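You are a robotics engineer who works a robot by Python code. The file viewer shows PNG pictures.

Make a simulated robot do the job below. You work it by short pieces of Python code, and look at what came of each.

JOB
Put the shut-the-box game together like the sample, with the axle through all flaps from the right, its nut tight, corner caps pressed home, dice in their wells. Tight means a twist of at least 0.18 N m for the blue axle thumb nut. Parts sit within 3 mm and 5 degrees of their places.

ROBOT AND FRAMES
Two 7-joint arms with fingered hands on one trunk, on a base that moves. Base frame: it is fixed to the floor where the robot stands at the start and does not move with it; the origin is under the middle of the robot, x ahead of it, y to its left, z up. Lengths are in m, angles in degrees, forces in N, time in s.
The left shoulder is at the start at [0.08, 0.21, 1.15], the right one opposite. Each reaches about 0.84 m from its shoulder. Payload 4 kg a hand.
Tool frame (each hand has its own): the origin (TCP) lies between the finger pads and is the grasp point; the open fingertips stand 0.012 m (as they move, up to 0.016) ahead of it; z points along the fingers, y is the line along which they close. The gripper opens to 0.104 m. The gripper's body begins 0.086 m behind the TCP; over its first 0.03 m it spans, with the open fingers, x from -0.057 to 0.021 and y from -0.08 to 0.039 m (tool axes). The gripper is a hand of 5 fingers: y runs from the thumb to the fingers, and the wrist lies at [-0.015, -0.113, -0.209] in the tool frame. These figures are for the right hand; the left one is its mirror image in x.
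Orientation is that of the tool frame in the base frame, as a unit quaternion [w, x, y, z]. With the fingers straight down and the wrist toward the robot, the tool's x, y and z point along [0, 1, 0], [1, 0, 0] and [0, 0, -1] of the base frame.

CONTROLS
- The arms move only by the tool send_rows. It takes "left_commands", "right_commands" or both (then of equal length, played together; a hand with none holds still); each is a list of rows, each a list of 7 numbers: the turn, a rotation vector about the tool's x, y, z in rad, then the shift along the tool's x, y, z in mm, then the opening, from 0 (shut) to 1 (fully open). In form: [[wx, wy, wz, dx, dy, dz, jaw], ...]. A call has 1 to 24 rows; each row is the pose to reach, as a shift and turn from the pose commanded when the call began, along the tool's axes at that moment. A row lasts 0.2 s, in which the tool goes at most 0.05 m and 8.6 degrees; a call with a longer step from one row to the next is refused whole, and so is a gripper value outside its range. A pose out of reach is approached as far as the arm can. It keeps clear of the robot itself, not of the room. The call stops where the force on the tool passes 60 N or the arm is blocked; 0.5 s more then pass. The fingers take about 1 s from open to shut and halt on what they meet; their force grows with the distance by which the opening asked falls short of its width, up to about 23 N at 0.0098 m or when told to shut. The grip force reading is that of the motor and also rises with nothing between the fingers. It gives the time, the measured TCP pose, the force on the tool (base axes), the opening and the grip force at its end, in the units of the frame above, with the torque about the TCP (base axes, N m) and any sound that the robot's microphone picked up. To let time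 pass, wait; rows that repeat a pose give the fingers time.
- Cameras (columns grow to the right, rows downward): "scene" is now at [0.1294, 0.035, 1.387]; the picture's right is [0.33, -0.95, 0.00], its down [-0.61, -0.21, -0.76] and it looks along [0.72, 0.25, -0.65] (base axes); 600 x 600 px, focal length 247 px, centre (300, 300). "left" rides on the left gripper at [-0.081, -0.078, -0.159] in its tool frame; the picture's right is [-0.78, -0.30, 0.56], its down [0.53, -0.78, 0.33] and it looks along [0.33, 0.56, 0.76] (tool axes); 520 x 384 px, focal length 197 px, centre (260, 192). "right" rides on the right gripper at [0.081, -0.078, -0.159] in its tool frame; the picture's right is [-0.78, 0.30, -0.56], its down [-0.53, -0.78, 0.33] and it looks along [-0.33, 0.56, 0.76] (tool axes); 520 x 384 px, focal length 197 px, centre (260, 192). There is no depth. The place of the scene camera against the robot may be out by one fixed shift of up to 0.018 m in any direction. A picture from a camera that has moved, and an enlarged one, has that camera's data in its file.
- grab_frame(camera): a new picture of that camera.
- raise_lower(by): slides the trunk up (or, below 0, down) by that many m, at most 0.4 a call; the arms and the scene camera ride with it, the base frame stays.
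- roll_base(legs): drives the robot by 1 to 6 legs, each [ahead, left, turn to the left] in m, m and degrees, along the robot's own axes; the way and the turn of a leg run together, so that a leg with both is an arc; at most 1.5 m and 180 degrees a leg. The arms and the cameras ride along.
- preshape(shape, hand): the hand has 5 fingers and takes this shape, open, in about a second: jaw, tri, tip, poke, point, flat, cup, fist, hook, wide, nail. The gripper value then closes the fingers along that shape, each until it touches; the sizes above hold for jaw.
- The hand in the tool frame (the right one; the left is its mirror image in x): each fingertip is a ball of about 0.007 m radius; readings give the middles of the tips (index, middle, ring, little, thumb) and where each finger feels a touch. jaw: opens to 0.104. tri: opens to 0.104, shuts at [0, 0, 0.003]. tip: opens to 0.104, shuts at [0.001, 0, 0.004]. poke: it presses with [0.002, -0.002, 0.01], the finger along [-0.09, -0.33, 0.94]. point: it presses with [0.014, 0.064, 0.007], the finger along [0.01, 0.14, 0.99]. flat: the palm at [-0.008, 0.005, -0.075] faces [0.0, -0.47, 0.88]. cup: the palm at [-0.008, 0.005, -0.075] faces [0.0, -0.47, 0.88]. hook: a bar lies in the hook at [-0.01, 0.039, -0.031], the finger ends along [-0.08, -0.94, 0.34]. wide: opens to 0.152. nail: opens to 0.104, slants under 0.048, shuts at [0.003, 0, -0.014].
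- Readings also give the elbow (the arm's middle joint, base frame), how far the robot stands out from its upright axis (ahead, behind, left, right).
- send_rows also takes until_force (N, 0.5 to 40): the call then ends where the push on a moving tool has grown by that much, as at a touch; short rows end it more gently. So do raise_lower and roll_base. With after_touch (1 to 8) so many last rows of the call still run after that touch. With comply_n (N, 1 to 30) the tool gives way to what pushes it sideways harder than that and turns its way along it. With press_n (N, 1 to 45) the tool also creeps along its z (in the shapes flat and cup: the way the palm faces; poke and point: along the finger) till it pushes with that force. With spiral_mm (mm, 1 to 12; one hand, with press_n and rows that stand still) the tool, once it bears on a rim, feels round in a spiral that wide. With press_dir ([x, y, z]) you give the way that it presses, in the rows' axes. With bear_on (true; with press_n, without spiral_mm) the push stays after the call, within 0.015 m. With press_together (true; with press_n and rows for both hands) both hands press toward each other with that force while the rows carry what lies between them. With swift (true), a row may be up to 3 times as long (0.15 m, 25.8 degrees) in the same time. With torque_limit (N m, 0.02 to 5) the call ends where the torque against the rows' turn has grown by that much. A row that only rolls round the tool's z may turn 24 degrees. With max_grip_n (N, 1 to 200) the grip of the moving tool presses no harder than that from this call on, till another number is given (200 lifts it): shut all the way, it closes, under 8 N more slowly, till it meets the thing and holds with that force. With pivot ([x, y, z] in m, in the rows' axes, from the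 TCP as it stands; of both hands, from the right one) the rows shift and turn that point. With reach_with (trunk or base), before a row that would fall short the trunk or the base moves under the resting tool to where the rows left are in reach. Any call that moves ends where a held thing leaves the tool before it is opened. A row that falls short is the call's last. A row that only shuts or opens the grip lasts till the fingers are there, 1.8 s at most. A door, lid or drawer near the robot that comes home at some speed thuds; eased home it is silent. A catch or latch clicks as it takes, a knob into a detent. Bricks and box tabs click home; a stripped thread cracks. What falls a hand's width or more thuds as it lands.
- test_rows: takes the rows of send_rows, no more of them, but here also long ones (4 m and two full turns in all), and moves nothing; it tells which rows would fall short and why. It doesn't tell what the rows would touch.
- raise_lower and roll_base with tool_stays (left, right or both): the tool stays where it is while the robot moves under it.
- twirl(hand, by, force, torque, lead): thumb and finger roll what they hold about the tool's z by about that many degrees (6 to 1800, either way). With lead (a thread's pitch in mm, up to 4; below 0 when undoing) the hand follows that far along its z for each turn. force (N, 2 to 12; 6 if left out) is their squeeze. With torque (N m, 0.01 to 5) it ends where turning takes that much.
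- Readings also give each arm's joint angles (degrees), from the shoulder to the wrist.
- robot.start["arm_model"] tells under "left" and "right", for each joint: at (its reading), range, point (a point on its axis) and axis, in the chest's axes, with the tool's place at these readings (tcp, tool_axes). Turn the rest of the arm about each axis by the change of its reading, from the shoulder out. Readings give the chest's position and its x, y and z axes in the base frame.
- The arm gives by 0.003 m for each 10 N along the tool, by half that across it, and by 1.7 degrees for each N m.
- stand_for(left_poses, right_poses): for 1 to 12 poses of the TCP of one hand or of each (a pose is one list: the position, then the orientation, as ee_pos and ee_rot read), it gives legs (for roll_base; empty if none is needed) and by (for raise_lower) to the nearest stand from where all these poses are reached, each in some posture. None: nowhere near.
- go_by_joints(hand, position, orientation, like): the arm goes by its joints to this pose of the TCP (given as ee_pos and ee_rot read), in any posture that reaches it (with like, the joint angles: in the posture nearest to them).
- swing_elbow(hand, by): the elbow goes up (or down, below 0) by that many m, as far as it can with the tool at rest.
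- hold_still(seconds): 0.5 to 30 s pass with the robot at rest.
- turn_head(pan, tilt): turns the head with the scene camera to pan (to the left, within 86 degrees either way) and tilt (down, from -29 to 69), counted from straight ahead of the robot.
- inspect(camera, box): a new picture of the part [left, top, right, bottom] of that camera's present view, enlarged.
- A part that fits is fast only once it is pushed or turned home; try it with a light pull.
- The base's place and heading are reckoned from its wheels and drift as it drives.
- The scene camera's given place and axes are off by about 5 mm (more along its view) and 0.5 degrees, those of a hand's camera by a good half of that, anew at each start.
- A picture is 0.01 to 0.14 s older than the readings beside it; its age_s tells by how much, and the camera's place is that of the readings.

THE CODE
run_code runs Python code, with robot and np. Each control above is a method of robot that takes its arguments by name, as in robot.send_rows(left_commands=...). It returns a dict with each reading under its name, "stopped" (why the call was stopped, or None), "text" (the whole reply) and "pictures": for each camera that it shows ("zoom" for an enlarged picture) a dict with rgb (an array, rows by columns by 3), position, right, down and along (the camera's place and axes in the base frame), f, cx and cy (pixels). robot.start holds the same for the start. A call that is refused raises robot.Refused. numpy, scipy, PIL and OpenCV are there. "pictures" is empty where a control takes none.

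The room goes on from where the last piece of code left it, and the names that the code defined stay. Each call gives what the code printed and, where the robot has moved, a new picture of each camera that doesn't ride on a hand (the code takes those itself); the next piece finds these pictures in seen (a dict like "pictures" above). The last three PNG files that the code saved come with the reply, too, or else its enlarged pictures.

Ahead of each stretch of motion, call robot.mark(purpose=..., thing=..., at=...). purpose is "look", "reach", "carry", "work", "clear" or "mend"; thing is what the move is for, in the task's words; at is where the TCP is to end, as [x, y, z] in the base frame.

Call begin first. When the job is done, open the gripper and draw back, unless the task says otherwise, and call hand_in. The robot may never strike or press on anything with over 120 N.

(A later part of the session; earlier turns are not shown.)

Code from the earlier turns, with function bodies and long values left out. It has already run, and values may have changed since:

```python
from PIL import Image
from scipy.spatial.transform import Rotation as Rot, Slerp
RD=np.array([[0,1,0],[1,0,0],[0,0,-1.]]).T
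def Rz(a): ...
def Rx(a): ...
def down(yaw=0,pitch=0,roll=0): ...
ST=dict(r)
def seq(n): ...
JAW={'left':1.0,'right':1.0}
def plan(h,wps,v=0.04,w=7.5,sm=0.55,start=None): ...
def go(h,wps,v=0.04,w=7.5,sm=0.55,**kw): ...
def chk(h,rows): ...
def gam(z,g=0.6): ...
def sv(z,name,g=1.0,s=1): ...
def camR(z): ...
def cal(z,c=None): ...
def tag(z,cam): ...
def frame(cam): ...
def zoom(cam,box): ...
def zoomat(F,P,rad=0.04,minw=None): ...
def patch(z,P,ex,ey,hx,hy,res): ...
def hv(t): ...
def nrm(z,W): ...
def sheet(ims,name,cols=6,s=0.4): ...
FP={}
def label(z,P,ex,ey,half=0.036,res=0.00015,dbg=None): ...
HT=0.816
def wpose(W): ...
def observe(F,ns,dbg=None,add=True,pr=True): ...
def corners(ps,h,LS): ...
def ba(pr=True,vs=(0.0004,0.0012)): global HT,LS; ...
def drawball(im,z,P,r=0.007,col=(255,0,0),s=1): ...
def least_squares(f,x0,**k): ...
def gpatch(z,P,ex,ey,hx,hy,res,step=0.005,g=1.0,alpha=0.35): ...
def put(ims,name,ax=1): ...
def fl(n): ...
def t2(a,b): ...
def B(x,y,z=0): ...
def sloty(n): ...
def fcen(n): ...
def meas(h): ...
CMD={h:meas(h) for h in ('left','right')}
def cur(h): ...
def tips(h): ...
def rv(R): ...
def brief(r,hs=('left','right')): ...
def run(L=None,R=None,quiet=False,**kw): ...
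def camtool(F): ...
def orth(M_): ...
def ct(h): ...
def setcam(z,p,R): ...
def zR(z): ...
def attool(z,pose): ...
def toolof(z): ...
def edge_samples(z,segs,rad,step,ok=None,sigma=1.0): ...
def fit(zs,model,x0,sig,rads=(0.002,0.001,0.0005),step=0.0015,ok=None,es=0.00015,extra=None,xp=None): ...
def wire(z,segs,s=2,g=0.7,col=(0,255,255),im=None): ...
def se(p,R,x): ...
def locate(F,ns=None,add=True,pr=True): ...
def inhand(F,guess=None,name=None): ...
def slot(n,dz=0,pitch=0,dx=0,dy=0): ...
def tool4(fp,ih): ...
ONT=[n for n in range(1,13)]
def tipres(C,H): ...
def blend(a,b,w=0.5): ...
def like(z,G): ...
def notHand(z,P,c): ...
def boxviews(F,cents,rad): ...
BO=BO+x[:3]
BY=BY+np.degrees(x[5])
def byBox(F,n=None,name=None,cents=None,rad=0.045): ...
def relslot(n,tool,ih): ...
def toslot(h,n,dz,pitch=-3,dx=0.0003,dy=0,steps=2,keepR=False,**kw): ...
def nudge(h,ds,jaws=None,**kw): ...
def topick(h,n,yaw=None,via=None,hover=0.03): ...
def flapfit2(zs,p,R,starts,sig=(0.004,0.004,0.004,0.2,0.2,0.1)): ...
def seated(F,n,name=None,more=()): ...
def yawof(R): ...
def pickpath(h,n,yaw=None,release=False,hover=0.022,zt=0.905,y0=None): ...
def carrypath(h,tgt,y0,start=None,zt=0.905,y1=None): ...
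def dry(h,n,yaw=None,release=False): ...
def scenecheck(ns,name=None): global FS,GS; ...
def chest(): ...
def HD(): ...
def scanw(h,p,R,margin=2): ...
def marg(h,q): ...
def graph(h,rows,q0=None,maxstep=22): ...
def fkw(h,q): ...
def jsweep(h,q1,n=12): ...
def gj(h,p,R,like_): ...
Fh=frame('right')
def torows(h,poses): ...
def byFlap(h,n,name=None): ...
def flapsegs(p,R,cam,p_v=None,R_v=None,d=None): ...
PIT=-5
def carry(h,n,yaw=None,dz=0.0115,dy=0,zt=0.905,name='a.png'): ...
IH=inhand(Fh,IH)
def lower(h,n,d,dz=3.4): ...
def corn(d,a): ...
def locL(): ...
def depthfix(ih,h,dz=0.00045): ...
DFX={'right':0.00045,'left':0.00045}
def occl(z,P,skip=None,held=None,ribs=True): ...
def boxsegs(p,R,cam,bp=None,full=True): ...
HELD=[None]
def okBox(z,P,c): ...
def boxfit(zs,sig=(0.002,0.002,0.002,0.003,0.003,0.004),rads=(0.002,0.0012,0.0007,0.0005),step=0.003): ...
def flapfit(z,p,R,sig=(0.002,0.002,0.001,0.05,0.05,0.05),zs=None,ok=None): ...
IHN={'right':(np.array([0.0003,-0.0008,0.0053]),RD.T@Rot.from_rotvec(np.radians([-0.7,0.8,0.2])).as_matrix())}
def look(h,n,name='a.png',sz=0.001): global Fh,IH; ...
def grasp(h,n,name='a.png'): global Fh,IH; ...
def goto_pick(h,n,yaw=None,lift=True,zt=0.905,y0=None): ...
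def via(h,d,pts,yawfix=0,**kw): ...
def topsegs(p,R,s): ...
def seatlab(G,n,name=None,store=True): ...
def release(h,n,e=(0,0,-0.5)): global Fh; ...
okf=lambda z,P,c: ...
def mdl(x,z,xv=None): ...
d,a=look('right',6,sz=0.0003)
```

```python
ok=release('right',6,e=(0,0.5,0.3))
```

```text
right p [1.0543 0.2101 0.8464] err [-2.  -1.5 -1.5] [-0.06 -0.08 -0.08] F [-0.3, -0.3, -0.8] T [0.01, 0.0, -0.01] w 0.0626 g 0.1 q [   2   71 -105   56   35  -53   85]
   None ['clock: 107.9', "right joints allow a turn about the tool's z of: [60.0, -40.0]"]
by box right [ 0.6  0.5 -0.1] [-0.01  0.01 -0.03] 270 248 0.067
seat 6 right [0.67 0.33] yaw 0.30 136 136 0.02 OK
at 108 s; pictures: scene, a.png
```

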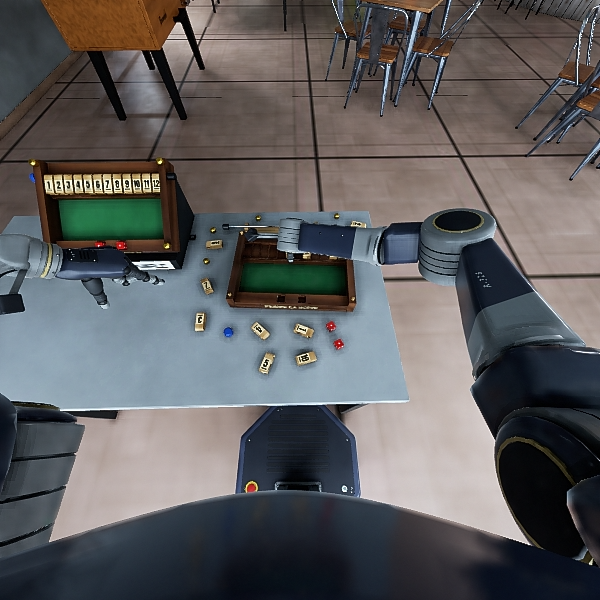

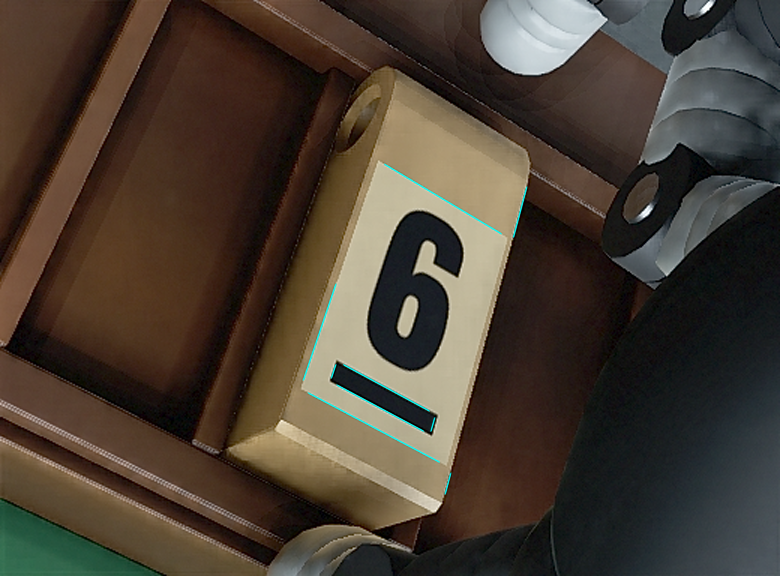

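```python
GZ=0.0140;GP=-1.2;ROLL=5
for h in IHN: IHN[h]=(np.array([IHN[h][0][0],-0.0010,0.0058]),RD.T@Rot.from_rotvec(np.radians([-0.5 if h=='right' else 0,-0.9,0.2 if h=='right' else 0])).as_matrix())
def grasp(h,n,name='a.png'):
    global IH,Fh
    byFlap(h,n)
    tp=fcen(n)+[0,0,HT-0.016+GZ]+0.001*hv(FP[n][2])[0];R=down(FP[n][2],GP)
    rows=plan(h,[(tp+[0,0,0.012],R,0.62,0.02),(tp,R,0.62,0.012)])
    r=run(**{h[0].upper():rows+[(tp,R,0.3)]},max_grip_n=6)
    Fh=frame(h);tv=toolof(Fh);p,R=tv[0]+tv[1]@IHN[h][0],tv[1]@IHN[h][1];z=zoomat(Fh,p,0.04)
    (p,R),inf=flapfit(z,p,R,sig=(0.002,0.002,0.0001,0.004,0.008,0.03))
    IH=(tv[1].T@(p-tv[0]),tv[1].T@R);print('in hand',(IH[0]*1000).round(1),rv(RD@IH[1]).round(2),inf['n'],inf['inl'],inf['med'])
    Image.fromarray(wire(z,flapsegs(p,R,z['position']),s=1.5)).save(name)
    return 0.044<ST[h+'_gripper_width']<0.05 and ST[h+'_grasp_force']>4
def carry(h,n,yaw=None,dz=0.0125,dy=0.0008,s=None,zt=0.905,name='a.png'):
    t=FP[n][2] if yaw is None else yaw;s=(1 if h=='right' else -1) if s is None else s
    fp=slot(n,dz,PIT,dx=0.0004,dy=dy*(s if s else 1));tgt=tool4((fp[0],fp[1]@Rx(ROLL*s)),IH);rows=carrypath(h,tgt,t,zt=zt)
    c=chk(h,rows);print(len(rows),c)
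    if 'every' not in c: return None,None
    robot.mark(purpose='carry',thing='flap %d'%n,at=[float(v) for v in tool4(slot(n,0.0038,PIT),IH)[0]])
    if n in ONT: ONT.remove(n)
    r=run(**{h[0].upper():rows+rows[-1:]})
    if r['stopped'] or 'short' in r['text']: return None,None
    return look(h,n,name)
def seat(h,n,d,a,s=None):
    s=(1 if h=='right' else -1) if s is None else s
    z1=(d[2]*1000+5.2)/2+0.5
    r=via(h,d,[(0.5,0.8*s,z1),(0.5,0.8*s,6.2),(0.5,0.6*s,5.0),(0.5,-0.3*s,4.7),(0.5,-1.0*s,4.5),(0.5,-1.0*s,3.9),(0.5,-1.0*s,3.9)],yawfix=-a[2]-np.radians(a[0])*a[1]/2)
    d,a=look(h,n,sz=0.0003)
    R=Rot.from_rotvec(np.radians(a)).as_matrix();C=np.array([(d+R@c)*1000+[0,0,8] for c in ((-0.025,0.011,-0.008),(-0.025,-0.011,-0.008),(0.018,0.011,-0.008),(0.018,-0.011,-0.008))])
    good=np.abs(C[:2,1]).max()<11.85 and C[:2,2].min()<3.0 and C[:2,2].max()<4.6 and np.abs(C[2:,1]).max()<12.8 and (np.abs(C[:2,1])[C[:2,2].argmax()]<11.4)
    print('good' if good else 'NOT GOOD');return d,a,good
r=goto_pick('right',5)
if r is not None and 'short' not in r['text']:
    if grasp('right',5,'b.png'):
        d,a=carry('right',5,name='c.png')
        if d is not None: d,a,good=seat('right',5,d,a)
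```

```text
13 every row is in reach
right p [0.7064 0.2745 0.8374] err [-1.3  0.5  0.9] [ 0.13 -0.19  0.13] F [-0.2, 0.7, -0.6] T [0.0, -0.05, -0.01] w 0.0635 g 0.1 q [ -19   58 -106   93   33 -107  140]
   None ['clock: 111.0', "right joints allow a turn about the tool's z of: [40.0, -360.0]"]
by flap 5 [-0.9 -0.7  0.9] [-0.    0.03 -0.03] 204 202 | vs cmd [0.8 1.2 1.3] [ 0.11 -0.2   0.1 ]
right p [0.7065 0.2735 0.8145] err [-2.1 -0.1  0. ] [-0.01  0.29 -0.53] F [1.4, 0.6, 0.6] T [-0.02, -0.01, 0.04] w 0.0459 g 5.9 q [ -19   57 -108   90   33 -103  140]
   None ['clock: 112.9', 'right_touch: [[-0.0001, 0.0236, 0.005], -, -, -, [-0.0005, -0.0262, 0.003]]', "right joints allow a turn about the tool's z of: [50.0, -360.0]"]
in hand [-0.2 -1.8  5.9] [-0.72 -0.25 -0.06] 201 200 0.034
14 every row is in reach
right p [1.055  0.24   0.8558] err [-2.2 -1.2 -1. ] [ 0.1   0.04 -0.21] F [1.2, -0.3, -0.2] T [0.01, 0.02, -0.02] w 0.0456 g 6.0 q [   0   71 -103   55   36  -50   86]
   None ['clock: 116.3', 'right_touch: [[0.0005, 0.0239, 0.0047], -, -, -, [0.0, -0.0277, 0.0029]]', "right joints allow a turn about the tool's z of: [60.0, -30.0]"]
by box right [0.9 0.3 0.3] [ 0.02 -0.14 -0.12] 549 447 0.089
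in hand [-0.7 -1.   7.6] [-0.81  0.53  0.11] 224 224 0.019
flap 5 vs bed: d mm [ 0.54 -0.71  8.99] roll,pitch,yaw [ 5.03 -4.29  0.14]
  bottom corners (y,z) FL FR RL RR [(11.0, 8.1), (-10.9, 6.2), (10.9, 11.4), (-11.0, 9.4)]
right p [1.0548 0.2383 0.8487] err [-1.5 -1.5 -1.1] [ 0.14  0.26 -0.04] F [0.7, 0.1, -0.7] T [-0.02, 0.0, 0.0] w 0.0456 g 6.1 q [   0   70 -103   55   35  -50   87]
   None ['clock: 117.8', 'right_touch: [[-0.0002, 0.0237, 0.0048], -, -, -, [0.0003, -0.0268, 0.0032]]', "right joints allow a turn about the tool's z of: [60.0, -30.0]"]
by box right [ 1.3  0.1 -1.1] [-0.02 -0.05 -0.07] 546 455 0.084
in hand [-0.6 -1.   7.6] [0.33 0.53 0.02] 235 228 0.019
flap 5 vs bed: d mm [ 0.19 -1.03  4.51] roll,pitch,yaw [ 6.2  -4.21  0.12]
  bottom corners (y,z) FL FR RL RR [(10.8, 3.9), (-11.1, 1.6), (10.7, 7.1), (-11.1, 4.7)]
good
at 118 s; pictures: scene, b.png, c.png, a.png
```

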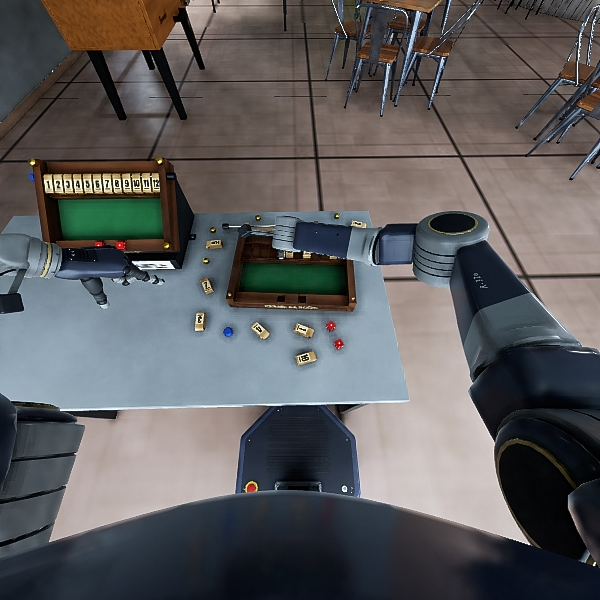

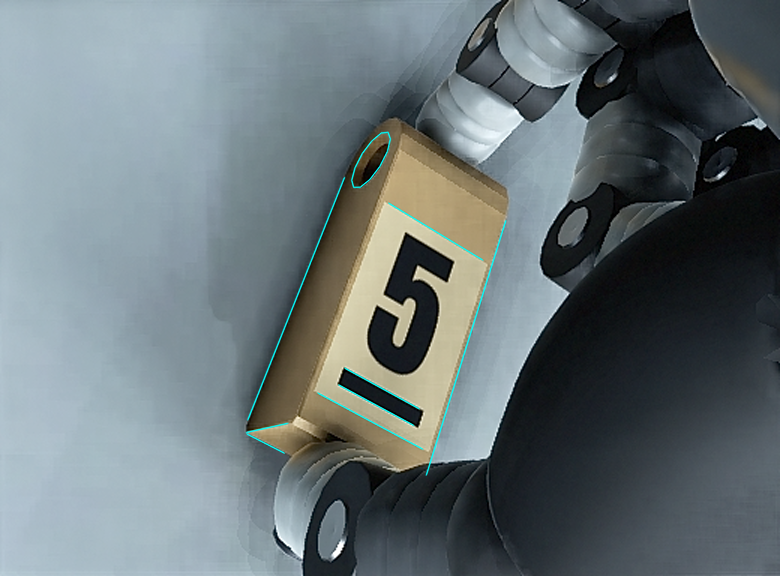

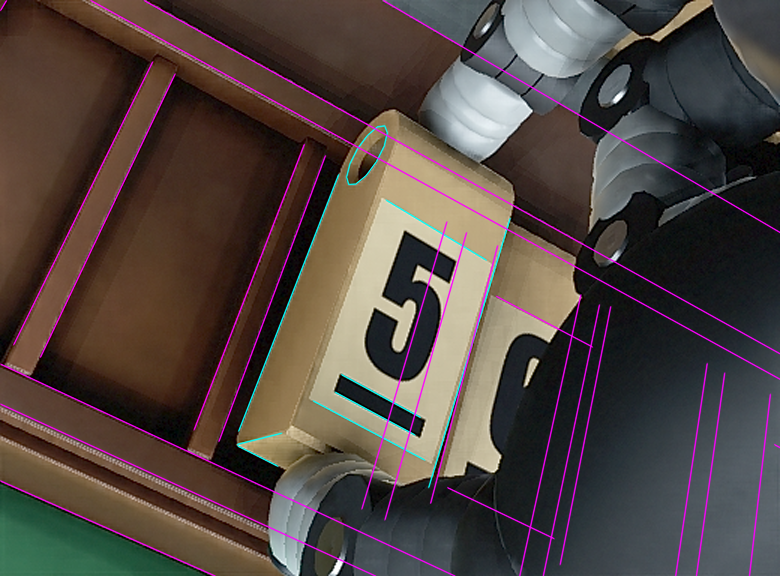

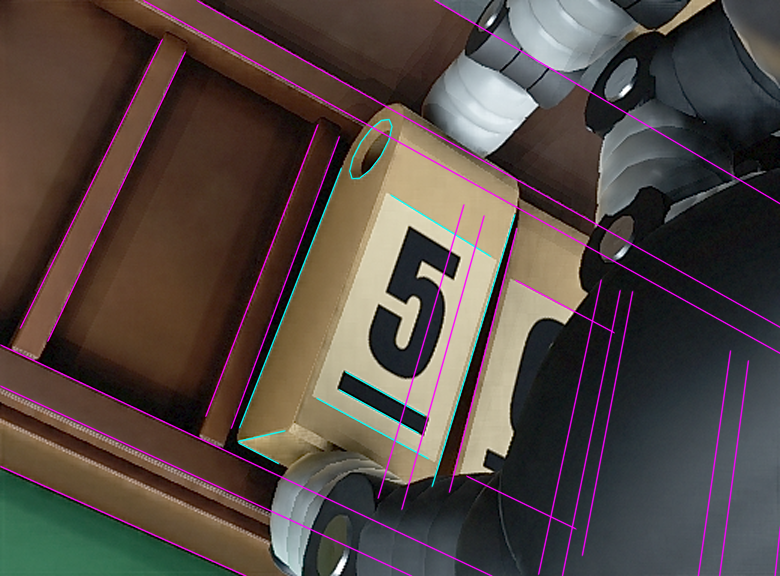

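```python
GZ=0.0134
ok=release('right',5)
def chk2(L,R):
    n=max(len(L),len(R));L=L+[L[-1]]*(n-len(L));R=R+[R[-1]]*(n-len(R));st=max(1,int(np.ceil(n/24)))
    return robot.test_rows(left_commands=torows('left',L[::-1][::st][::-1]),right_commands=torows('right',R[::-1][::st][::-1]))['text'].split('\n')[:2]
if ok:
    CMD['left']=toolof(locL())
    p0,R0=CMD['right']
    Rr=plan('right',[(p0+[0,0,0.035],R0,0.6,0.022),(p0+[-0.02,-0.06,0.08],down(3),0.62),([0.90,-0.12,0.97],down(30),0.62)])
    c=fcen(10);tp=c+[0,0,HT-0.016+GZ+0.022]
    Ll=[(CMD['left'][0],CMD['left'][1],1.0)]*2+plan('left',[([0.76,0.36,0.93],down(-68),0.8),(c+[0.003,0.03,0.88],down(FP[10][2]),0.62),(tp,down(FP[10][2]),0.62,0.03)],v=0.035)
    c_=chk2(Ll,Rr);print(len(Ll),len(Rr),c_)
    if 'every' in c_[0]:
        robot.mark(purpose='reach',thing='flap 10',at=[float(v) for v in tp-[0,0,0.022]])
        r=run(L=Ll,R=Rr);print(ST['left_fingertips'])
        Fh=frame('left');G=locate(Fh);print(toolof(G)[0]-CMD['left'][0],toolof(G)[0]-meas('left')[0]);sv(Fh,'b.png',1,1.5)
```

```text
right p [1.057  0.2395 0.8485] err [ 1.  -0.2 -1.4] [ 0.1   0.19 -0.03] F [0.4, 0.1, 0.0] T [0.0, 0.04, 0.0] w 0.065 g 0.0 q [   0   70 -103   54   36  -50   86]
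   None ['clock: 119.5', "right joints allow a turn about the tool's z of: [60.0, -30.0]"]
by box right [ 0.7  1.1 -0.1] [-0.06 -0.03 -0.1 ] 544 433 0.084
seat 5 right [ 0.52 -0.26] yaw 0.34 131 131 0.015 OK
16 13 ['every row is in reach', 'left fingertips at the last pose, as now bent (base frame): [[0.733, 0.115, 0.832], [0.725, 0.177, 0.882], [0.739, 0.185, 0.89], [0.751, 0.189, 0.896], [0.701, 0.229, 0.833]]']
left p [0.7175 0.1717 0.8354] err [-0.1 -0.2 -0.5] [ 0.02 -0.11 -0.22] F [0.3, -0.5, 0.1] T [0.04, 0.0, -0.03] w 0.0654 g 0.0 q [  54   39 -117  112   36  -54   -4]
right p [ 0.8982 -0.1212  0.9707] err [-1.8 -1.2  0.7] [0.17 0.3  0.16] F [0.8, -0.9, 0.3] T [-0.04, -0.03, 0.03] w 0.0666 g 0.2 q [  78   92 -106   99   99  -38  -15]
   None ['clock: 123.8', "left joints allow a turn about the tool's z of: [200.0, -240.0]", "right joints allow a turn about the tool's z of: [10.0, -160.0]"]
[[-0.0002, 0.0389, 0.0044], [0.0098, -0.0038, -0.0474], [0.0252, -0.007, -0.0557], [0.0363, -0.0081, -0.0619], [-0.0002, -0.0408, 0.003]]
locate 1 [0.9 0.3 0. ] [ 0.02 -0.03  0.  ] rms 0.30
[ 0.0004  0.0004 -0.0011] [ 0.0005  0.0007 -0.0006]
at 124 s; pictures: scene, a.png, b.png
```

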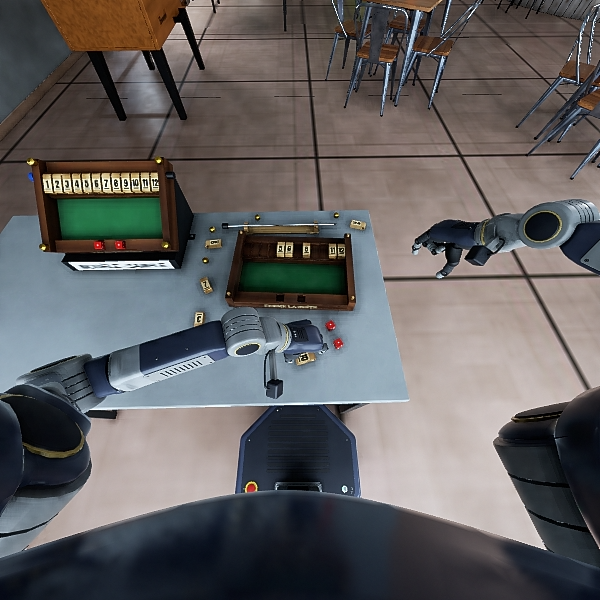

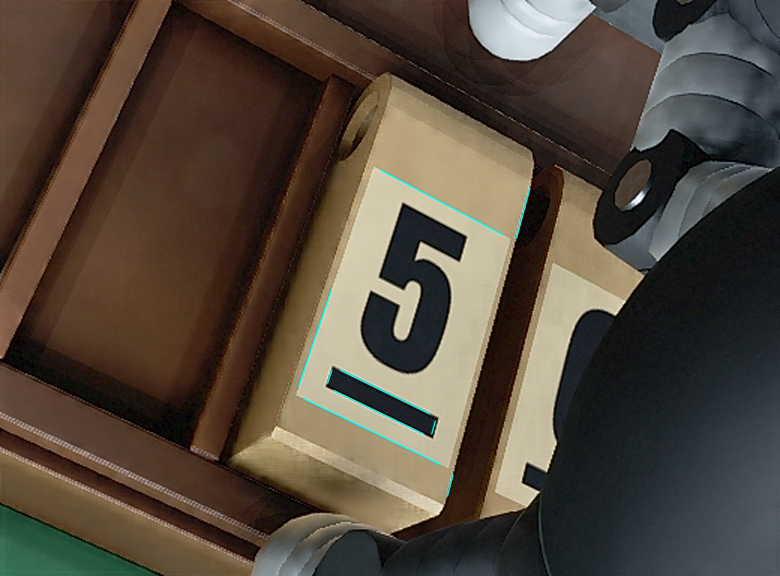

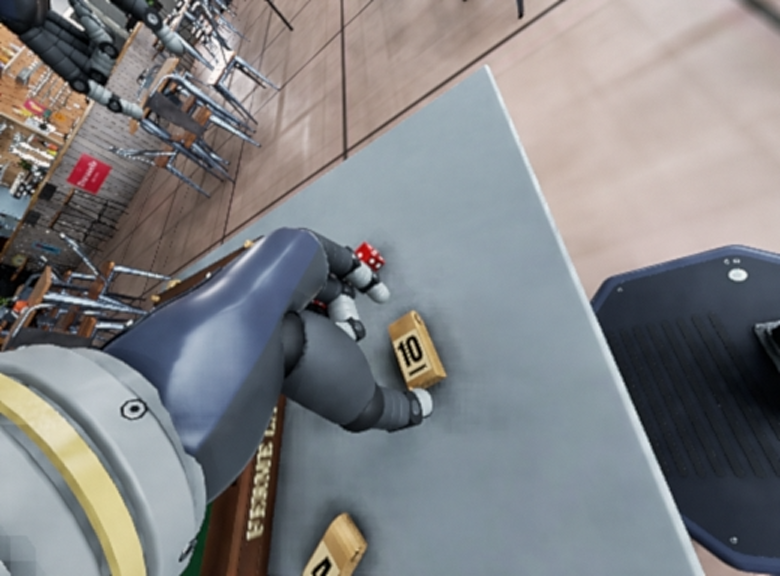

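```python
GZ=0.0129
if grasp('left',10,'b.png'):
    d,a=carry('left',10,dz=0.014,name='c.png')
```

```text
by flap 10 [-1.2 -0.4  0. ] [ 0.02 -0.01 -0.05] 207 206 | vs cmd [ 0.6  0.4 -1.1] [-0.07 -0.06 -0.12]
left p [0.7172 0.1701 0.8124] err [-0.7 -0.9 -1. ] [ 0.22 -0.25 -0.11] F [0.1, -0.2, 0.4] T [-0.06, 0.0, -0.01] w 0.0468 g 6.1 q [  53   38 -118  108   34  -53   -4]
   None ['clock: 125.9', 'left_touch: [[0.0001, 0.0249, 0.0052], -, -, -, [-0.0006, -0.0273, 0.0033]]', "left joints allow a turn about the tool's z of: [200.0, -240.0]"]
in hand [-0.4 -0.5  5.7] [-0.1  -1.   -0.67] 171 158 0.054
16 every row is in reach
left p [1.0489 0.1045 0.8571] err [ 0.2 -1.7 -0.8] [0.25 0.18 0.1 ] F [1.0, 0.3, -0.8] T [-0.02, 0.01, 0.02] w 0.0461 g 6.1 q [ -8  53 -60  51  12 -58  61]
   None ['clock: 129.6', 'left_touch: [[-0.0011, 0.024, 0.0045], -, -, -, [-0.0025, -0.028, 0.0029]]', "left joints allow a turn about the tool's z of: [80.0, -50.0]"]
by box left [ 0.4  0.4 -0.8] [ 0.08 -0.04  0.04] 280 208 0.092
in hand [-1.7 -0.8  4.7] [-0.65  0.56  1.25] 195 193 0.02
flap 10 vs bed: d mm [ 0.36 -3.25 15.13] roll,pitch,yaw [-5.13 -3.26  1.61]
  bottom corners (y,z) FL FR RL RR [(6.2, 12.8), (-15.7, 14.8), (7.5, 15.2), (-14.4, 17.2)]
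at 130 s; pictures: scene, b.png, c.png
```

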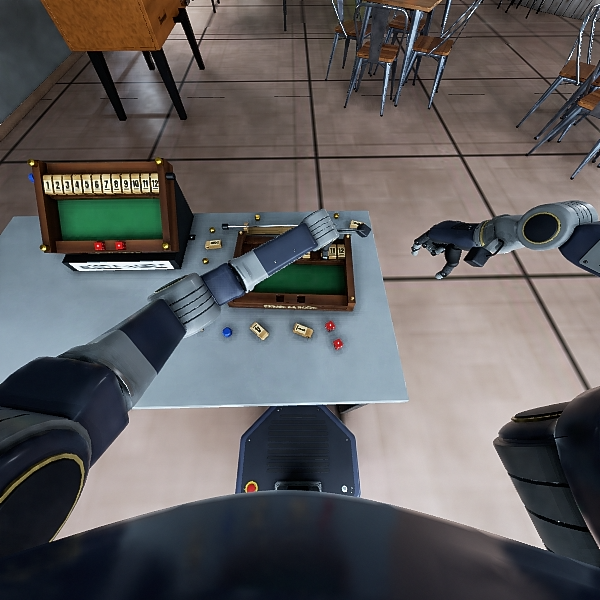

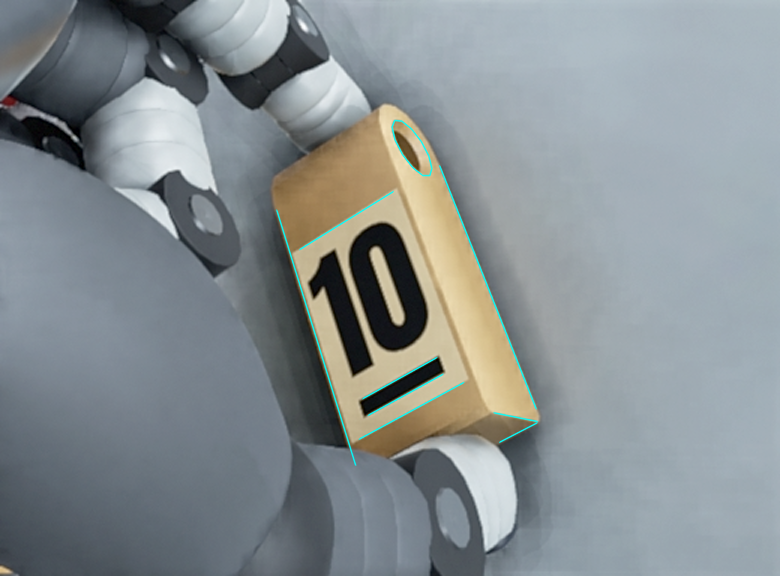

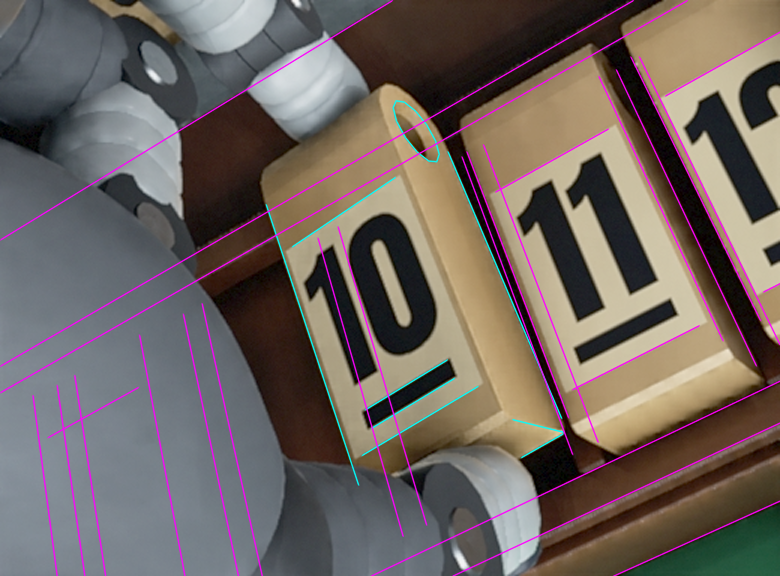

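```python
def locOther(cam,cents=None,rad=0.06):
    F=frame(cam);G=locate(F,ONT,add=False,pr=False) if ONT else F
    cents=cents or [(-0.018,0.09,0),(-0.018,-0.1,0),(-0.16,0.16,0.02),(-0.16,-0.16,0.02)]
    zl=boxviews(G,cents,rad)
    (pb,Rb_),xx,inf=boxfit(zl,sig=(0.001,0.001,0.001,0.002,0.002,0.002),rads=(0.0015,0.0008,0.0005),step=0.004);print(cam,(xx[:3]*1000).round(1),inf['n'],inf['inl'],inf['med'])
    D=Rz(BY)@Rb_.T;return setcam(G,BO+D@(G['position']-pb),D@zR(G))
HELD[0]=10;GR=locOther('right');HELD[0]=None
G=attool(Fh,CMD['left']);p,R=CMD['left'][0]+CMD['left'][1]@IH[0],CMD['left'][1]@IH[1]
zs=[like(zoomat(f,p,0.04,minw=m),f) for f,m in ((G,None),(GR,50))]
okf=lambda z,P,c: not occl(z,P,skip=10)
(p3,R3),inf=flapfit(zs[0],p,R,sig=(0.002,0.002,0.002,0.08,0.05,0.05),zs=zs,ok=okf);s=slot(10);d3,a3=s[1].T@(p3-s[0]),rv(s[1].T@R3);print('two',d3*1000,a3,inf['n'],inf['inl']);corn(d3,a3)
im=wire(zs[1],flapsegs(p3,R3,zs[1]['position']),g=0.55,s=2);wire(zs[1],boxsegs(BO,Rz(BY),None),s=2,col=(255,0,255),im=im);Image.fromarray(im).save('a.png')
FS=frame('scene');sv(zoomat(FS,p,0.03,minw=30),'b.png',0.55,1.2)
```

```text
right [-0.5 -0.2  0.7] 455 409 0.039
two [ 0.7227 -2.9857 14.3441] [-5.4562 -3.5046  1.5306] 356 344
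  bottom corners (y,z) FL FR RL RR [(6.5, 11.8), (-15.4, 14.0), (7.7, 14.4), (-14.2, 16.5)]
at 130 s; pictures: a.png, b.png
```

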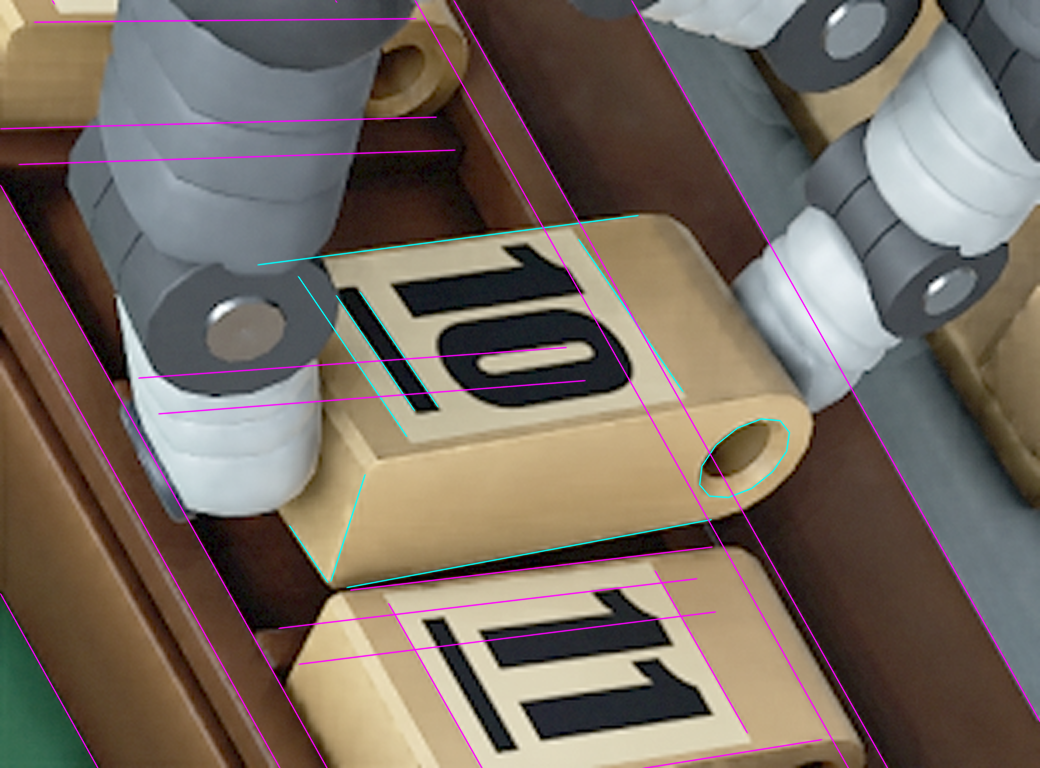

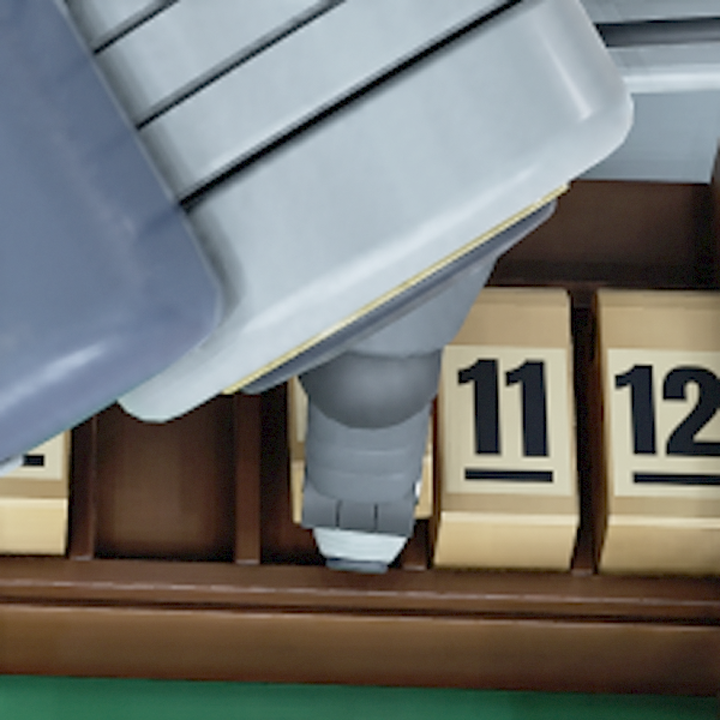

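```python
DFX['left']=0.0012
tv=CMD['left'];IH=(tv[1].T@(p3-tv[0]),tv[1].T@R3);d,a=d3,a3
def viaR(h,n,pts,s,pit=None,**kw):
    fp=slot(n,0,PIT if pit is None else pit);Rf=fp[1]@Rx(ROLL*s);Rt=Rf@IH[1].T
    if np.degrees(Rot.from_matrix(Rt@CMD[h][1].T).magnitude())<0.6: Rt=CMD[h][1]
    return run(**{h[0].upper():[(fp[0]+Rz(BY)@(np.array(e)/1000.)-Rt@IH[0],Rt,JAW[h]) for e in pts]},**kw)
def goodness(d,a):
    R=Rot.from_rotvec(np.radians(a)).as_matrix();C=np.array([(d+R@c)*1000+[0,0,8] for c in ((-0.025,0.011,-0.008),(-0.025,-0.011,-0.008),(0.018,0.011,-0.008),(0.018,-0.011,-0.008))])
    good=np.abs(C[:2,1]).max()<11.85 and C[:2,2].min()<3.0 and C[:2,2].max()<4.9 and np.abs(C[2:,1]).max()<12.8 and (np.abs(C[:2,1])[C[:2,2].argmax()]<11.35)
    print('good' if good else 'NOT GOOD');return good
def seat(h,n,d,a,s=None):
    s=(1 if h=='right' else -1) if s is None else s
    z0=d[2]*1000;pts=[(0.5,0.8*s,z) for z in np.linspace(z0,6.2,max(2,int((z0-6.2)/3)+2))[1:]]
    r=viaR(h,n,pts+[(0.5,0.6*s,5.0),(0.5,-0.3*s,4.7),(0.5,-1.0*s,4.5),(0.5,-1.0*s,3.9),(0.5,-1.0*s,3.9)],s)
    d,a=look(h,n,sz=0.0003);return d,a,goodness(d,a)
d,a,good=seat('left',10,d,a)
```

```text
left p [1.0476 0.1088 0.8477] err [-1.3 -0.   0.1] [-0.54 -0.14  0.28] F [-0.6, -1.0, 1.3] T [0.01, 0.07, 0.07] w 0.0461 g 5.9 q [ -7  51 -61  52   9 -55  61]
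   None ['clock: 131.3', 'left_touch: [[-0.0012, 0.0241, 0.0051], -, -, -, [-0.0001, -0.0277, 0.0044]]', "left joints allow a turn about the tool's z of: [80.0, -50.0]"]
by box left [ 0.5  0.  -0.3] [ 0.06 -0.07  0.07] 321 243 0.091
in hand [-1.3 -0.3  5.4] [-1.34  0.88  1.45] 213 210 0.029
flap 10 vs bed: d mm [0.27 1.08 4.16] roll,pitch,yaw [-5.75 -4.85  0.19]
  bottom corners (y,z) FL FR RL RR [(11.0, 1.0), (-10.8, 3.2), (11.4, 4.6), (-10.5, 6.8)]
good
at 131 s; pictures: scene, a.png
```

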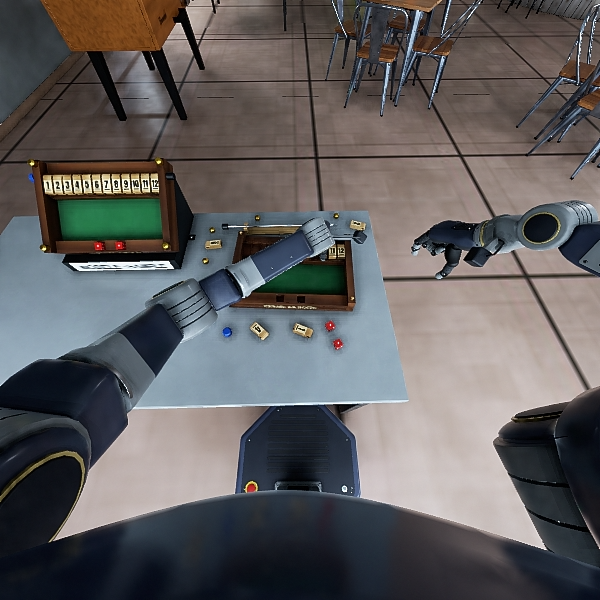

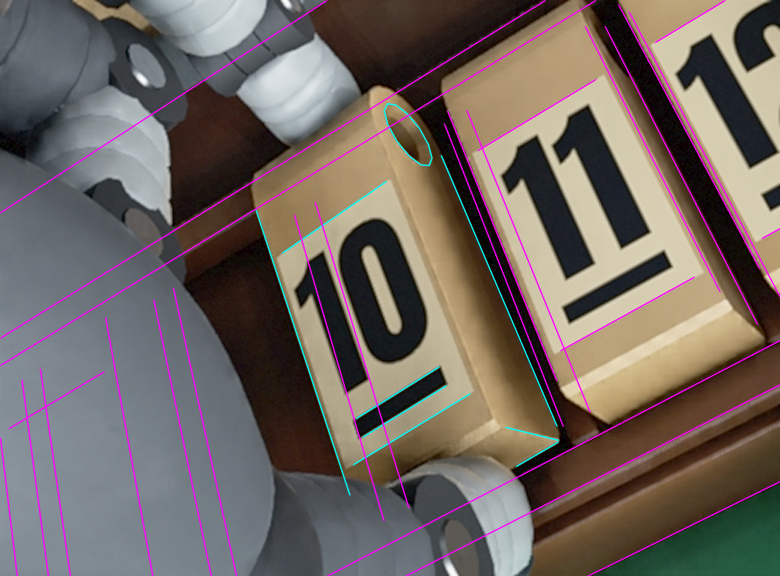

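```python
GZ=0.0132
def fetch(h,n,yaw=None,**kw):
    r=goto_pick(h,n,yaw)
    if r is None or 'short' in r['text'] or r['stopped']: return None,None
    if not grasp(h,n,'b.png'): return None,None
    return carry(h,n,yaw,name='c.png',**kw)
ok=release('left',10,e=(0,0,0))
if ok:
    print(dry('left',1,release=True))
    d,a=fetch('left',1,dz=0.027,dy=-0.002,s=0)
```

```text
left p [1.0475 0.1091 0.8463] err [-0.9  0.2 -1.4] [0.05 0.25 0.12] F [-0.4, 0.0, 0.6] T [0.02, -0.02, -0.03] w 0.0645 g 0.1 q [ -7  51 -61  52   9 -55  61]
   None ['clock: 133.0', 'left_mean force: [0.13, -0.43, 1.03]', 'right_mean force: [0.03, -0.09, -0.21]', "left joints allow a turn about the tool's z of: [80.0, -50.0]"]
by box left [-0.3  1.  -0.1] [ 0.08 -0.04  0.1 ] 310 227 0.103
seat 10 left [0.8  0.22] yaw 0.06 110 110 0.046 OK
every row is in reach
19 every row is in reach
left p [0.7922 0.1757 0.8372] err [-1.9 -0.2  1.5] [0.14 0.09 0.  ] F [0.0, 0.4, -0.3] T [0.03, 0.02, 0.03] w 0.0657 g 0.0 q [ 29  42 -82  84  75 -74 -66]
   None ['clock: 137.2', "left joints allow a turn about the tool's z of: [140.0, -240.0]"]
by flap 1 [-1.8 -0.8  0.5] [ 0.04 -0.04 -0.11] 224 224 | vs cmd [0.7 0.6 1.2] [-0.    0.09 -0.04]
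left p [0.7926 0.1752 0.8147] err [-1.1  0.2  1. ] [-0.25  0.07  0.  ] F [-0.4, 0.4, 0.1] T [-0.01, 0.01, 0.05] w 0.0462 g 5.8 q [ 28  41 -83  81  73 -72 -68]
   None ['clock: 139.2', 'left_touch: [[0.0004, 0.025, 0.0044], -, -, -, [0.0003, -0.0267, 0.0036]]', "left joints allow a turn about the tool's z of: [130.0, -230.0]"]
in hand [-0.6  0.   5.7] [ 0.2  -0.6  -0.59] 211 211 0.033
20 every row is in reach
left p [1.0596 0.3476 0.87  ] err [-1.6  0.2 -1. ] [-0.06  0.1   0.01] F [0.6, -0.5, -0.2] T [0.0, -0.03, 0.01] w 0.047 g 6.2 q [ 31  43 -63  73  18 -58  31]
   None ['clock: 143.9', 'left_touch: [[0.0004, 0.0249, 0.0055], -, -, -, [0.0001, -0.0266, 0.0036]]', "left joints allow a turn about the tool's z of: [100.0, -100.0]"]
by box left [-0.2  0.9  0.2] [-0.06 -0.01  0.06] 251 189 0.098
in hand [-0.2  0.2  5.6] [ 0.62 -0.13  0.63] 192 190 0.026
flap 1 vs bed: d mm [-0.56 -1.98 25.62] roll,pitch,yaw [ 0.2  -4.55  1.24]
  bottom corners (y,z) FL FR RL RR [(8.5, 23.7), (-13.5, 23.6), (9.4, 27.1), (-12.6, 27.0)]
at 144 s; pictures: scene, a.png, b.png, c.png
```

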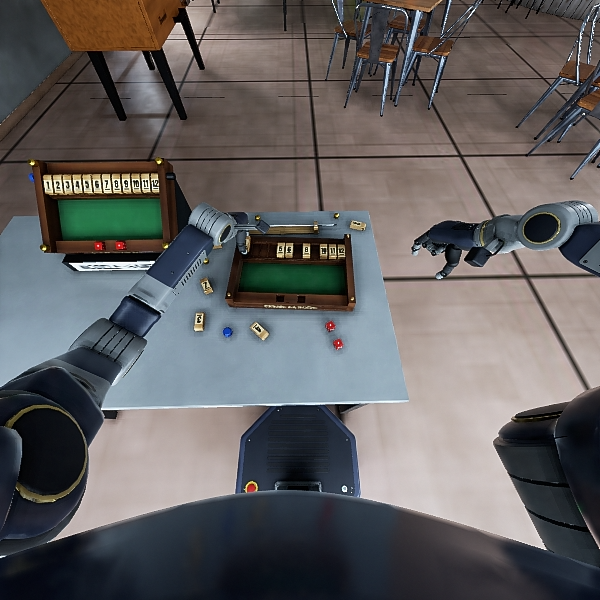

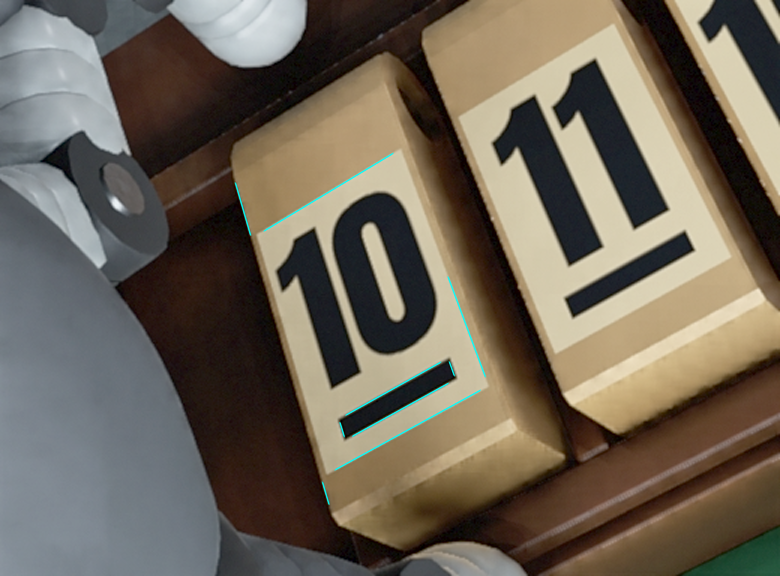

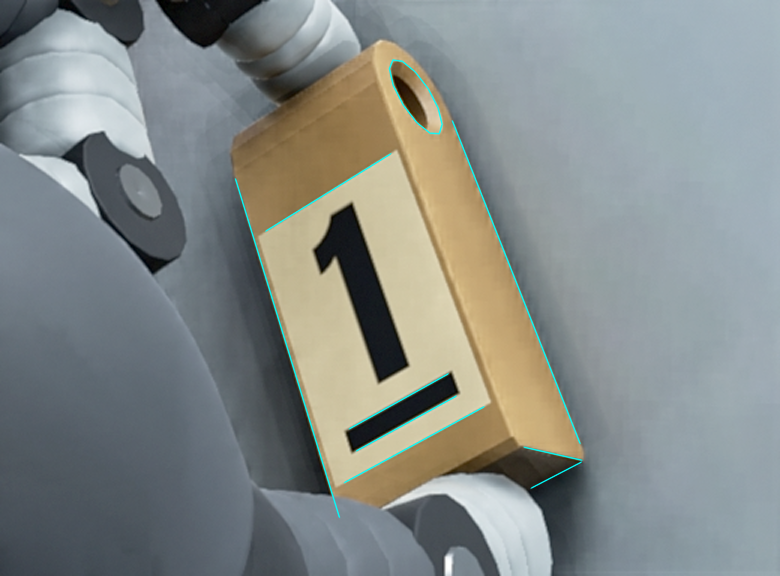

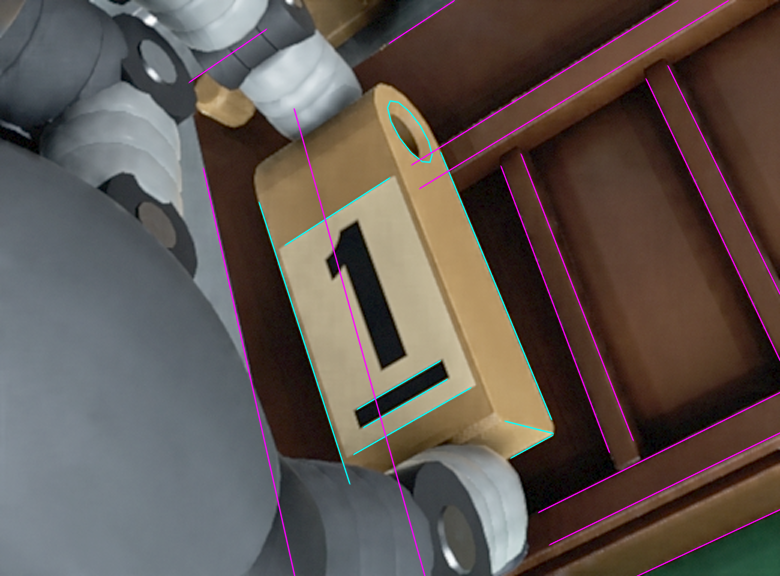

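```python
r=viaR('left',1,[(0.3,-1.8,21),(0.4,-1.6,15),(0.4,-0.2,12),(0.4,0.8,9.5),(0.4,0.8,7),(0.4,0.8,5.0),(0.4,0.8,3.9),(0.4,0.8,3.9)],0)
d,a=look('left',1,sz=0.0003);good=goodness(d,a)
if good: ok=release('left',1,e=(0,0,0))
```

```text
left p [1.0614 0.3505 0.8492] err [0.3 0.7 1.5] [0.31 0.07 0.29] F [0.1, -0.4, 0.0] T [-0.02, -0.01, 0.03] w 0.047 g 5.7 q [ 31  42 -63  70  18 -54  29]
   None ['clock: 145.6', 'left_touch: [[-0.0001, 0.0242, 0.005], -, -, -, [0.0001, -0.0269, 0.0026]]', "left joints allow a turn about the tool's z of: [90.0, -100.0]"]
by box left [-1.2 -0.1 -0.7] [-0.02 -0.05 -0.04] 239 166 0.121
in hand [-0.4  0.3  5.7] [ 0.98 -0.02  0.8 ] 197 197 0.03
flap 1 vs bed: d mm [1.48 0.49 5.38] roll,pitch,yaw [ 0.62 -4.93  0.35]
  bottom corners (y,z) FL FR RL RR [(11.4, 3.4), (-10.6, 3.1), (11.7, 7.1), (-10.3, 6.8)]
NOT GOOD
at 146 s; pictures: scene, a.png
```

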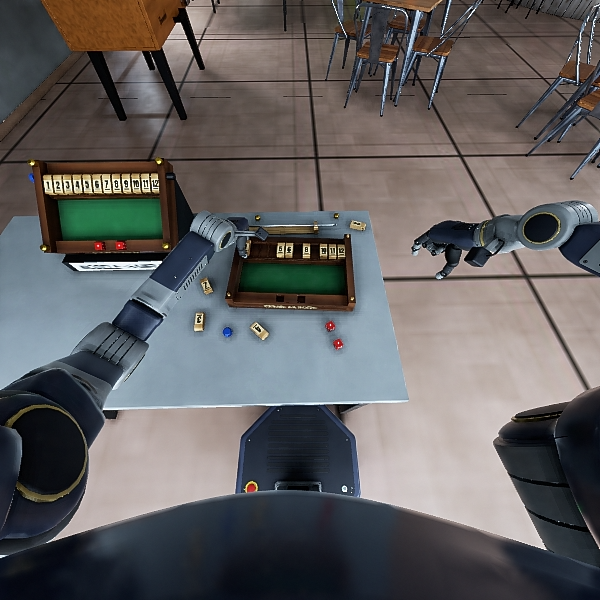

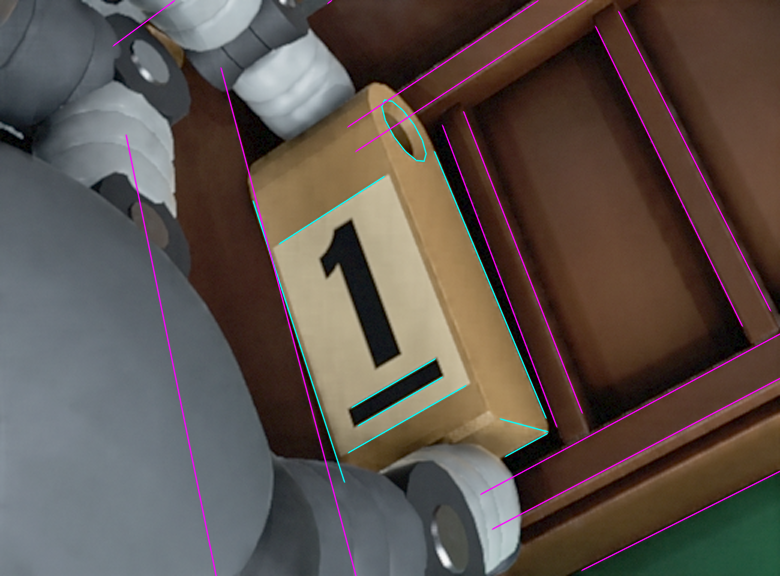

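```python
ok=release('left',1,e=(-1.0,0,-1.3))
if ok:
    print(dry('left',4,release=True))
    d,a=fetch('left',4,dz=0.019)
```

```text
left p [1.0603 0.3505 0.8488] err [-0.8  0.8  0.8] [0.05 0.11 0.12] F [0.1, -0.1, 0.5] T [-0.04, 0.02, 0.0] w 0.063 g 0.1 q [ 31  42 -63  70  18 -54  29]
   None ['clock: 147.3', "left joints allow a turn about the tool's z of: [90.0, -100.0]"]
by box left [-0.5 -0.1 -1.1] [-0.01 -0.03  0.04] 258 206 0.111
seat 1 left [ 0.05 -0.03] yaw -0.42 129 129 0.032 OK
every row is in reach
21 every row is in reach
left p [0.7954 0.2975 0.8376] err [0.4 1.2 1.9] [ 0.11 -0.04 -0.4 ] F [-0.3, 0.8, 0.5] T [0.02, 0.02, 0.0] w 0.0648 g 0.1 q [ 43  45 -84  82  82 -92 -95]
   None ['clock: 151.9', "left joints allow a turn about the tool's z of: [120.0, -260.0]"]
by flap 4 [-1.7 -0.6  0.8] [ 0.01 -0.03 -0.12] 207 205 | vs cmd [2.2 2.1 1.4] [ 0.02  0.   -0.5 ]
left p [0.7924 0.2945 0.8126] err [-1.9 -1.  -1.1] [-0.11  0.27  0.01] F [0.5, -0.2, 0.2] T [-0.01, 0.04, 0.0] w 0.0467 g 5.9 q [ 44  43 -86  80  79 -90 -97]
   None ['clock: 154.0', 'left_touch: [[0.0, 0.0239, 0.0055], -, -, -, [0.0007, -0.0274, 0.0024]]', "left joints allow a turn about the tool's z of: [120.0, -260.0]"]
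in hand [ 0.6 -0.8  5.7] [ 0.19 -0.52 -0.65] 192 191 0.032
23 every row is in reach
left p [1.0546 0.2669 0.8613] err [-3.  -0.  -1.8] [-0.25  0.18 -0.07] F [-0.5, -0.1, 0.3] T [-0.02, -0.03, 0.02] w 0.0461 g 5.9 q [ 20  43 -60  70  16 -57  40]
   None ['clock: 158.9', 'left_touch: [[0.0005, 0.0234, 0.005], -, -, -, [0.0003, -0.0271, 0.0027]]', "left joints allow a turn about the tool's z of: [100.0, -90.0]"]
by box left [ 0.4  0.2 -0.9] [-0.04  0.02  0.03] 244 207 0.074
in hand [ 0.4 -0.5  5.9] [0.23 1.14 0.07] 187 183 0.017
flap 4 vs bed: d mm [-1.14 -2.   16.68] roll,pitch,yaw [-5.23 -3.2   0.31]
  bottom corners (y,z) FL FR RL RR [(8.0, 14.3), (-13.9, 16.3), (8.4, 16.7), (-13.5, 18.7)]
at 159 s; pictures: scene, a.png, b.png, c.png
```

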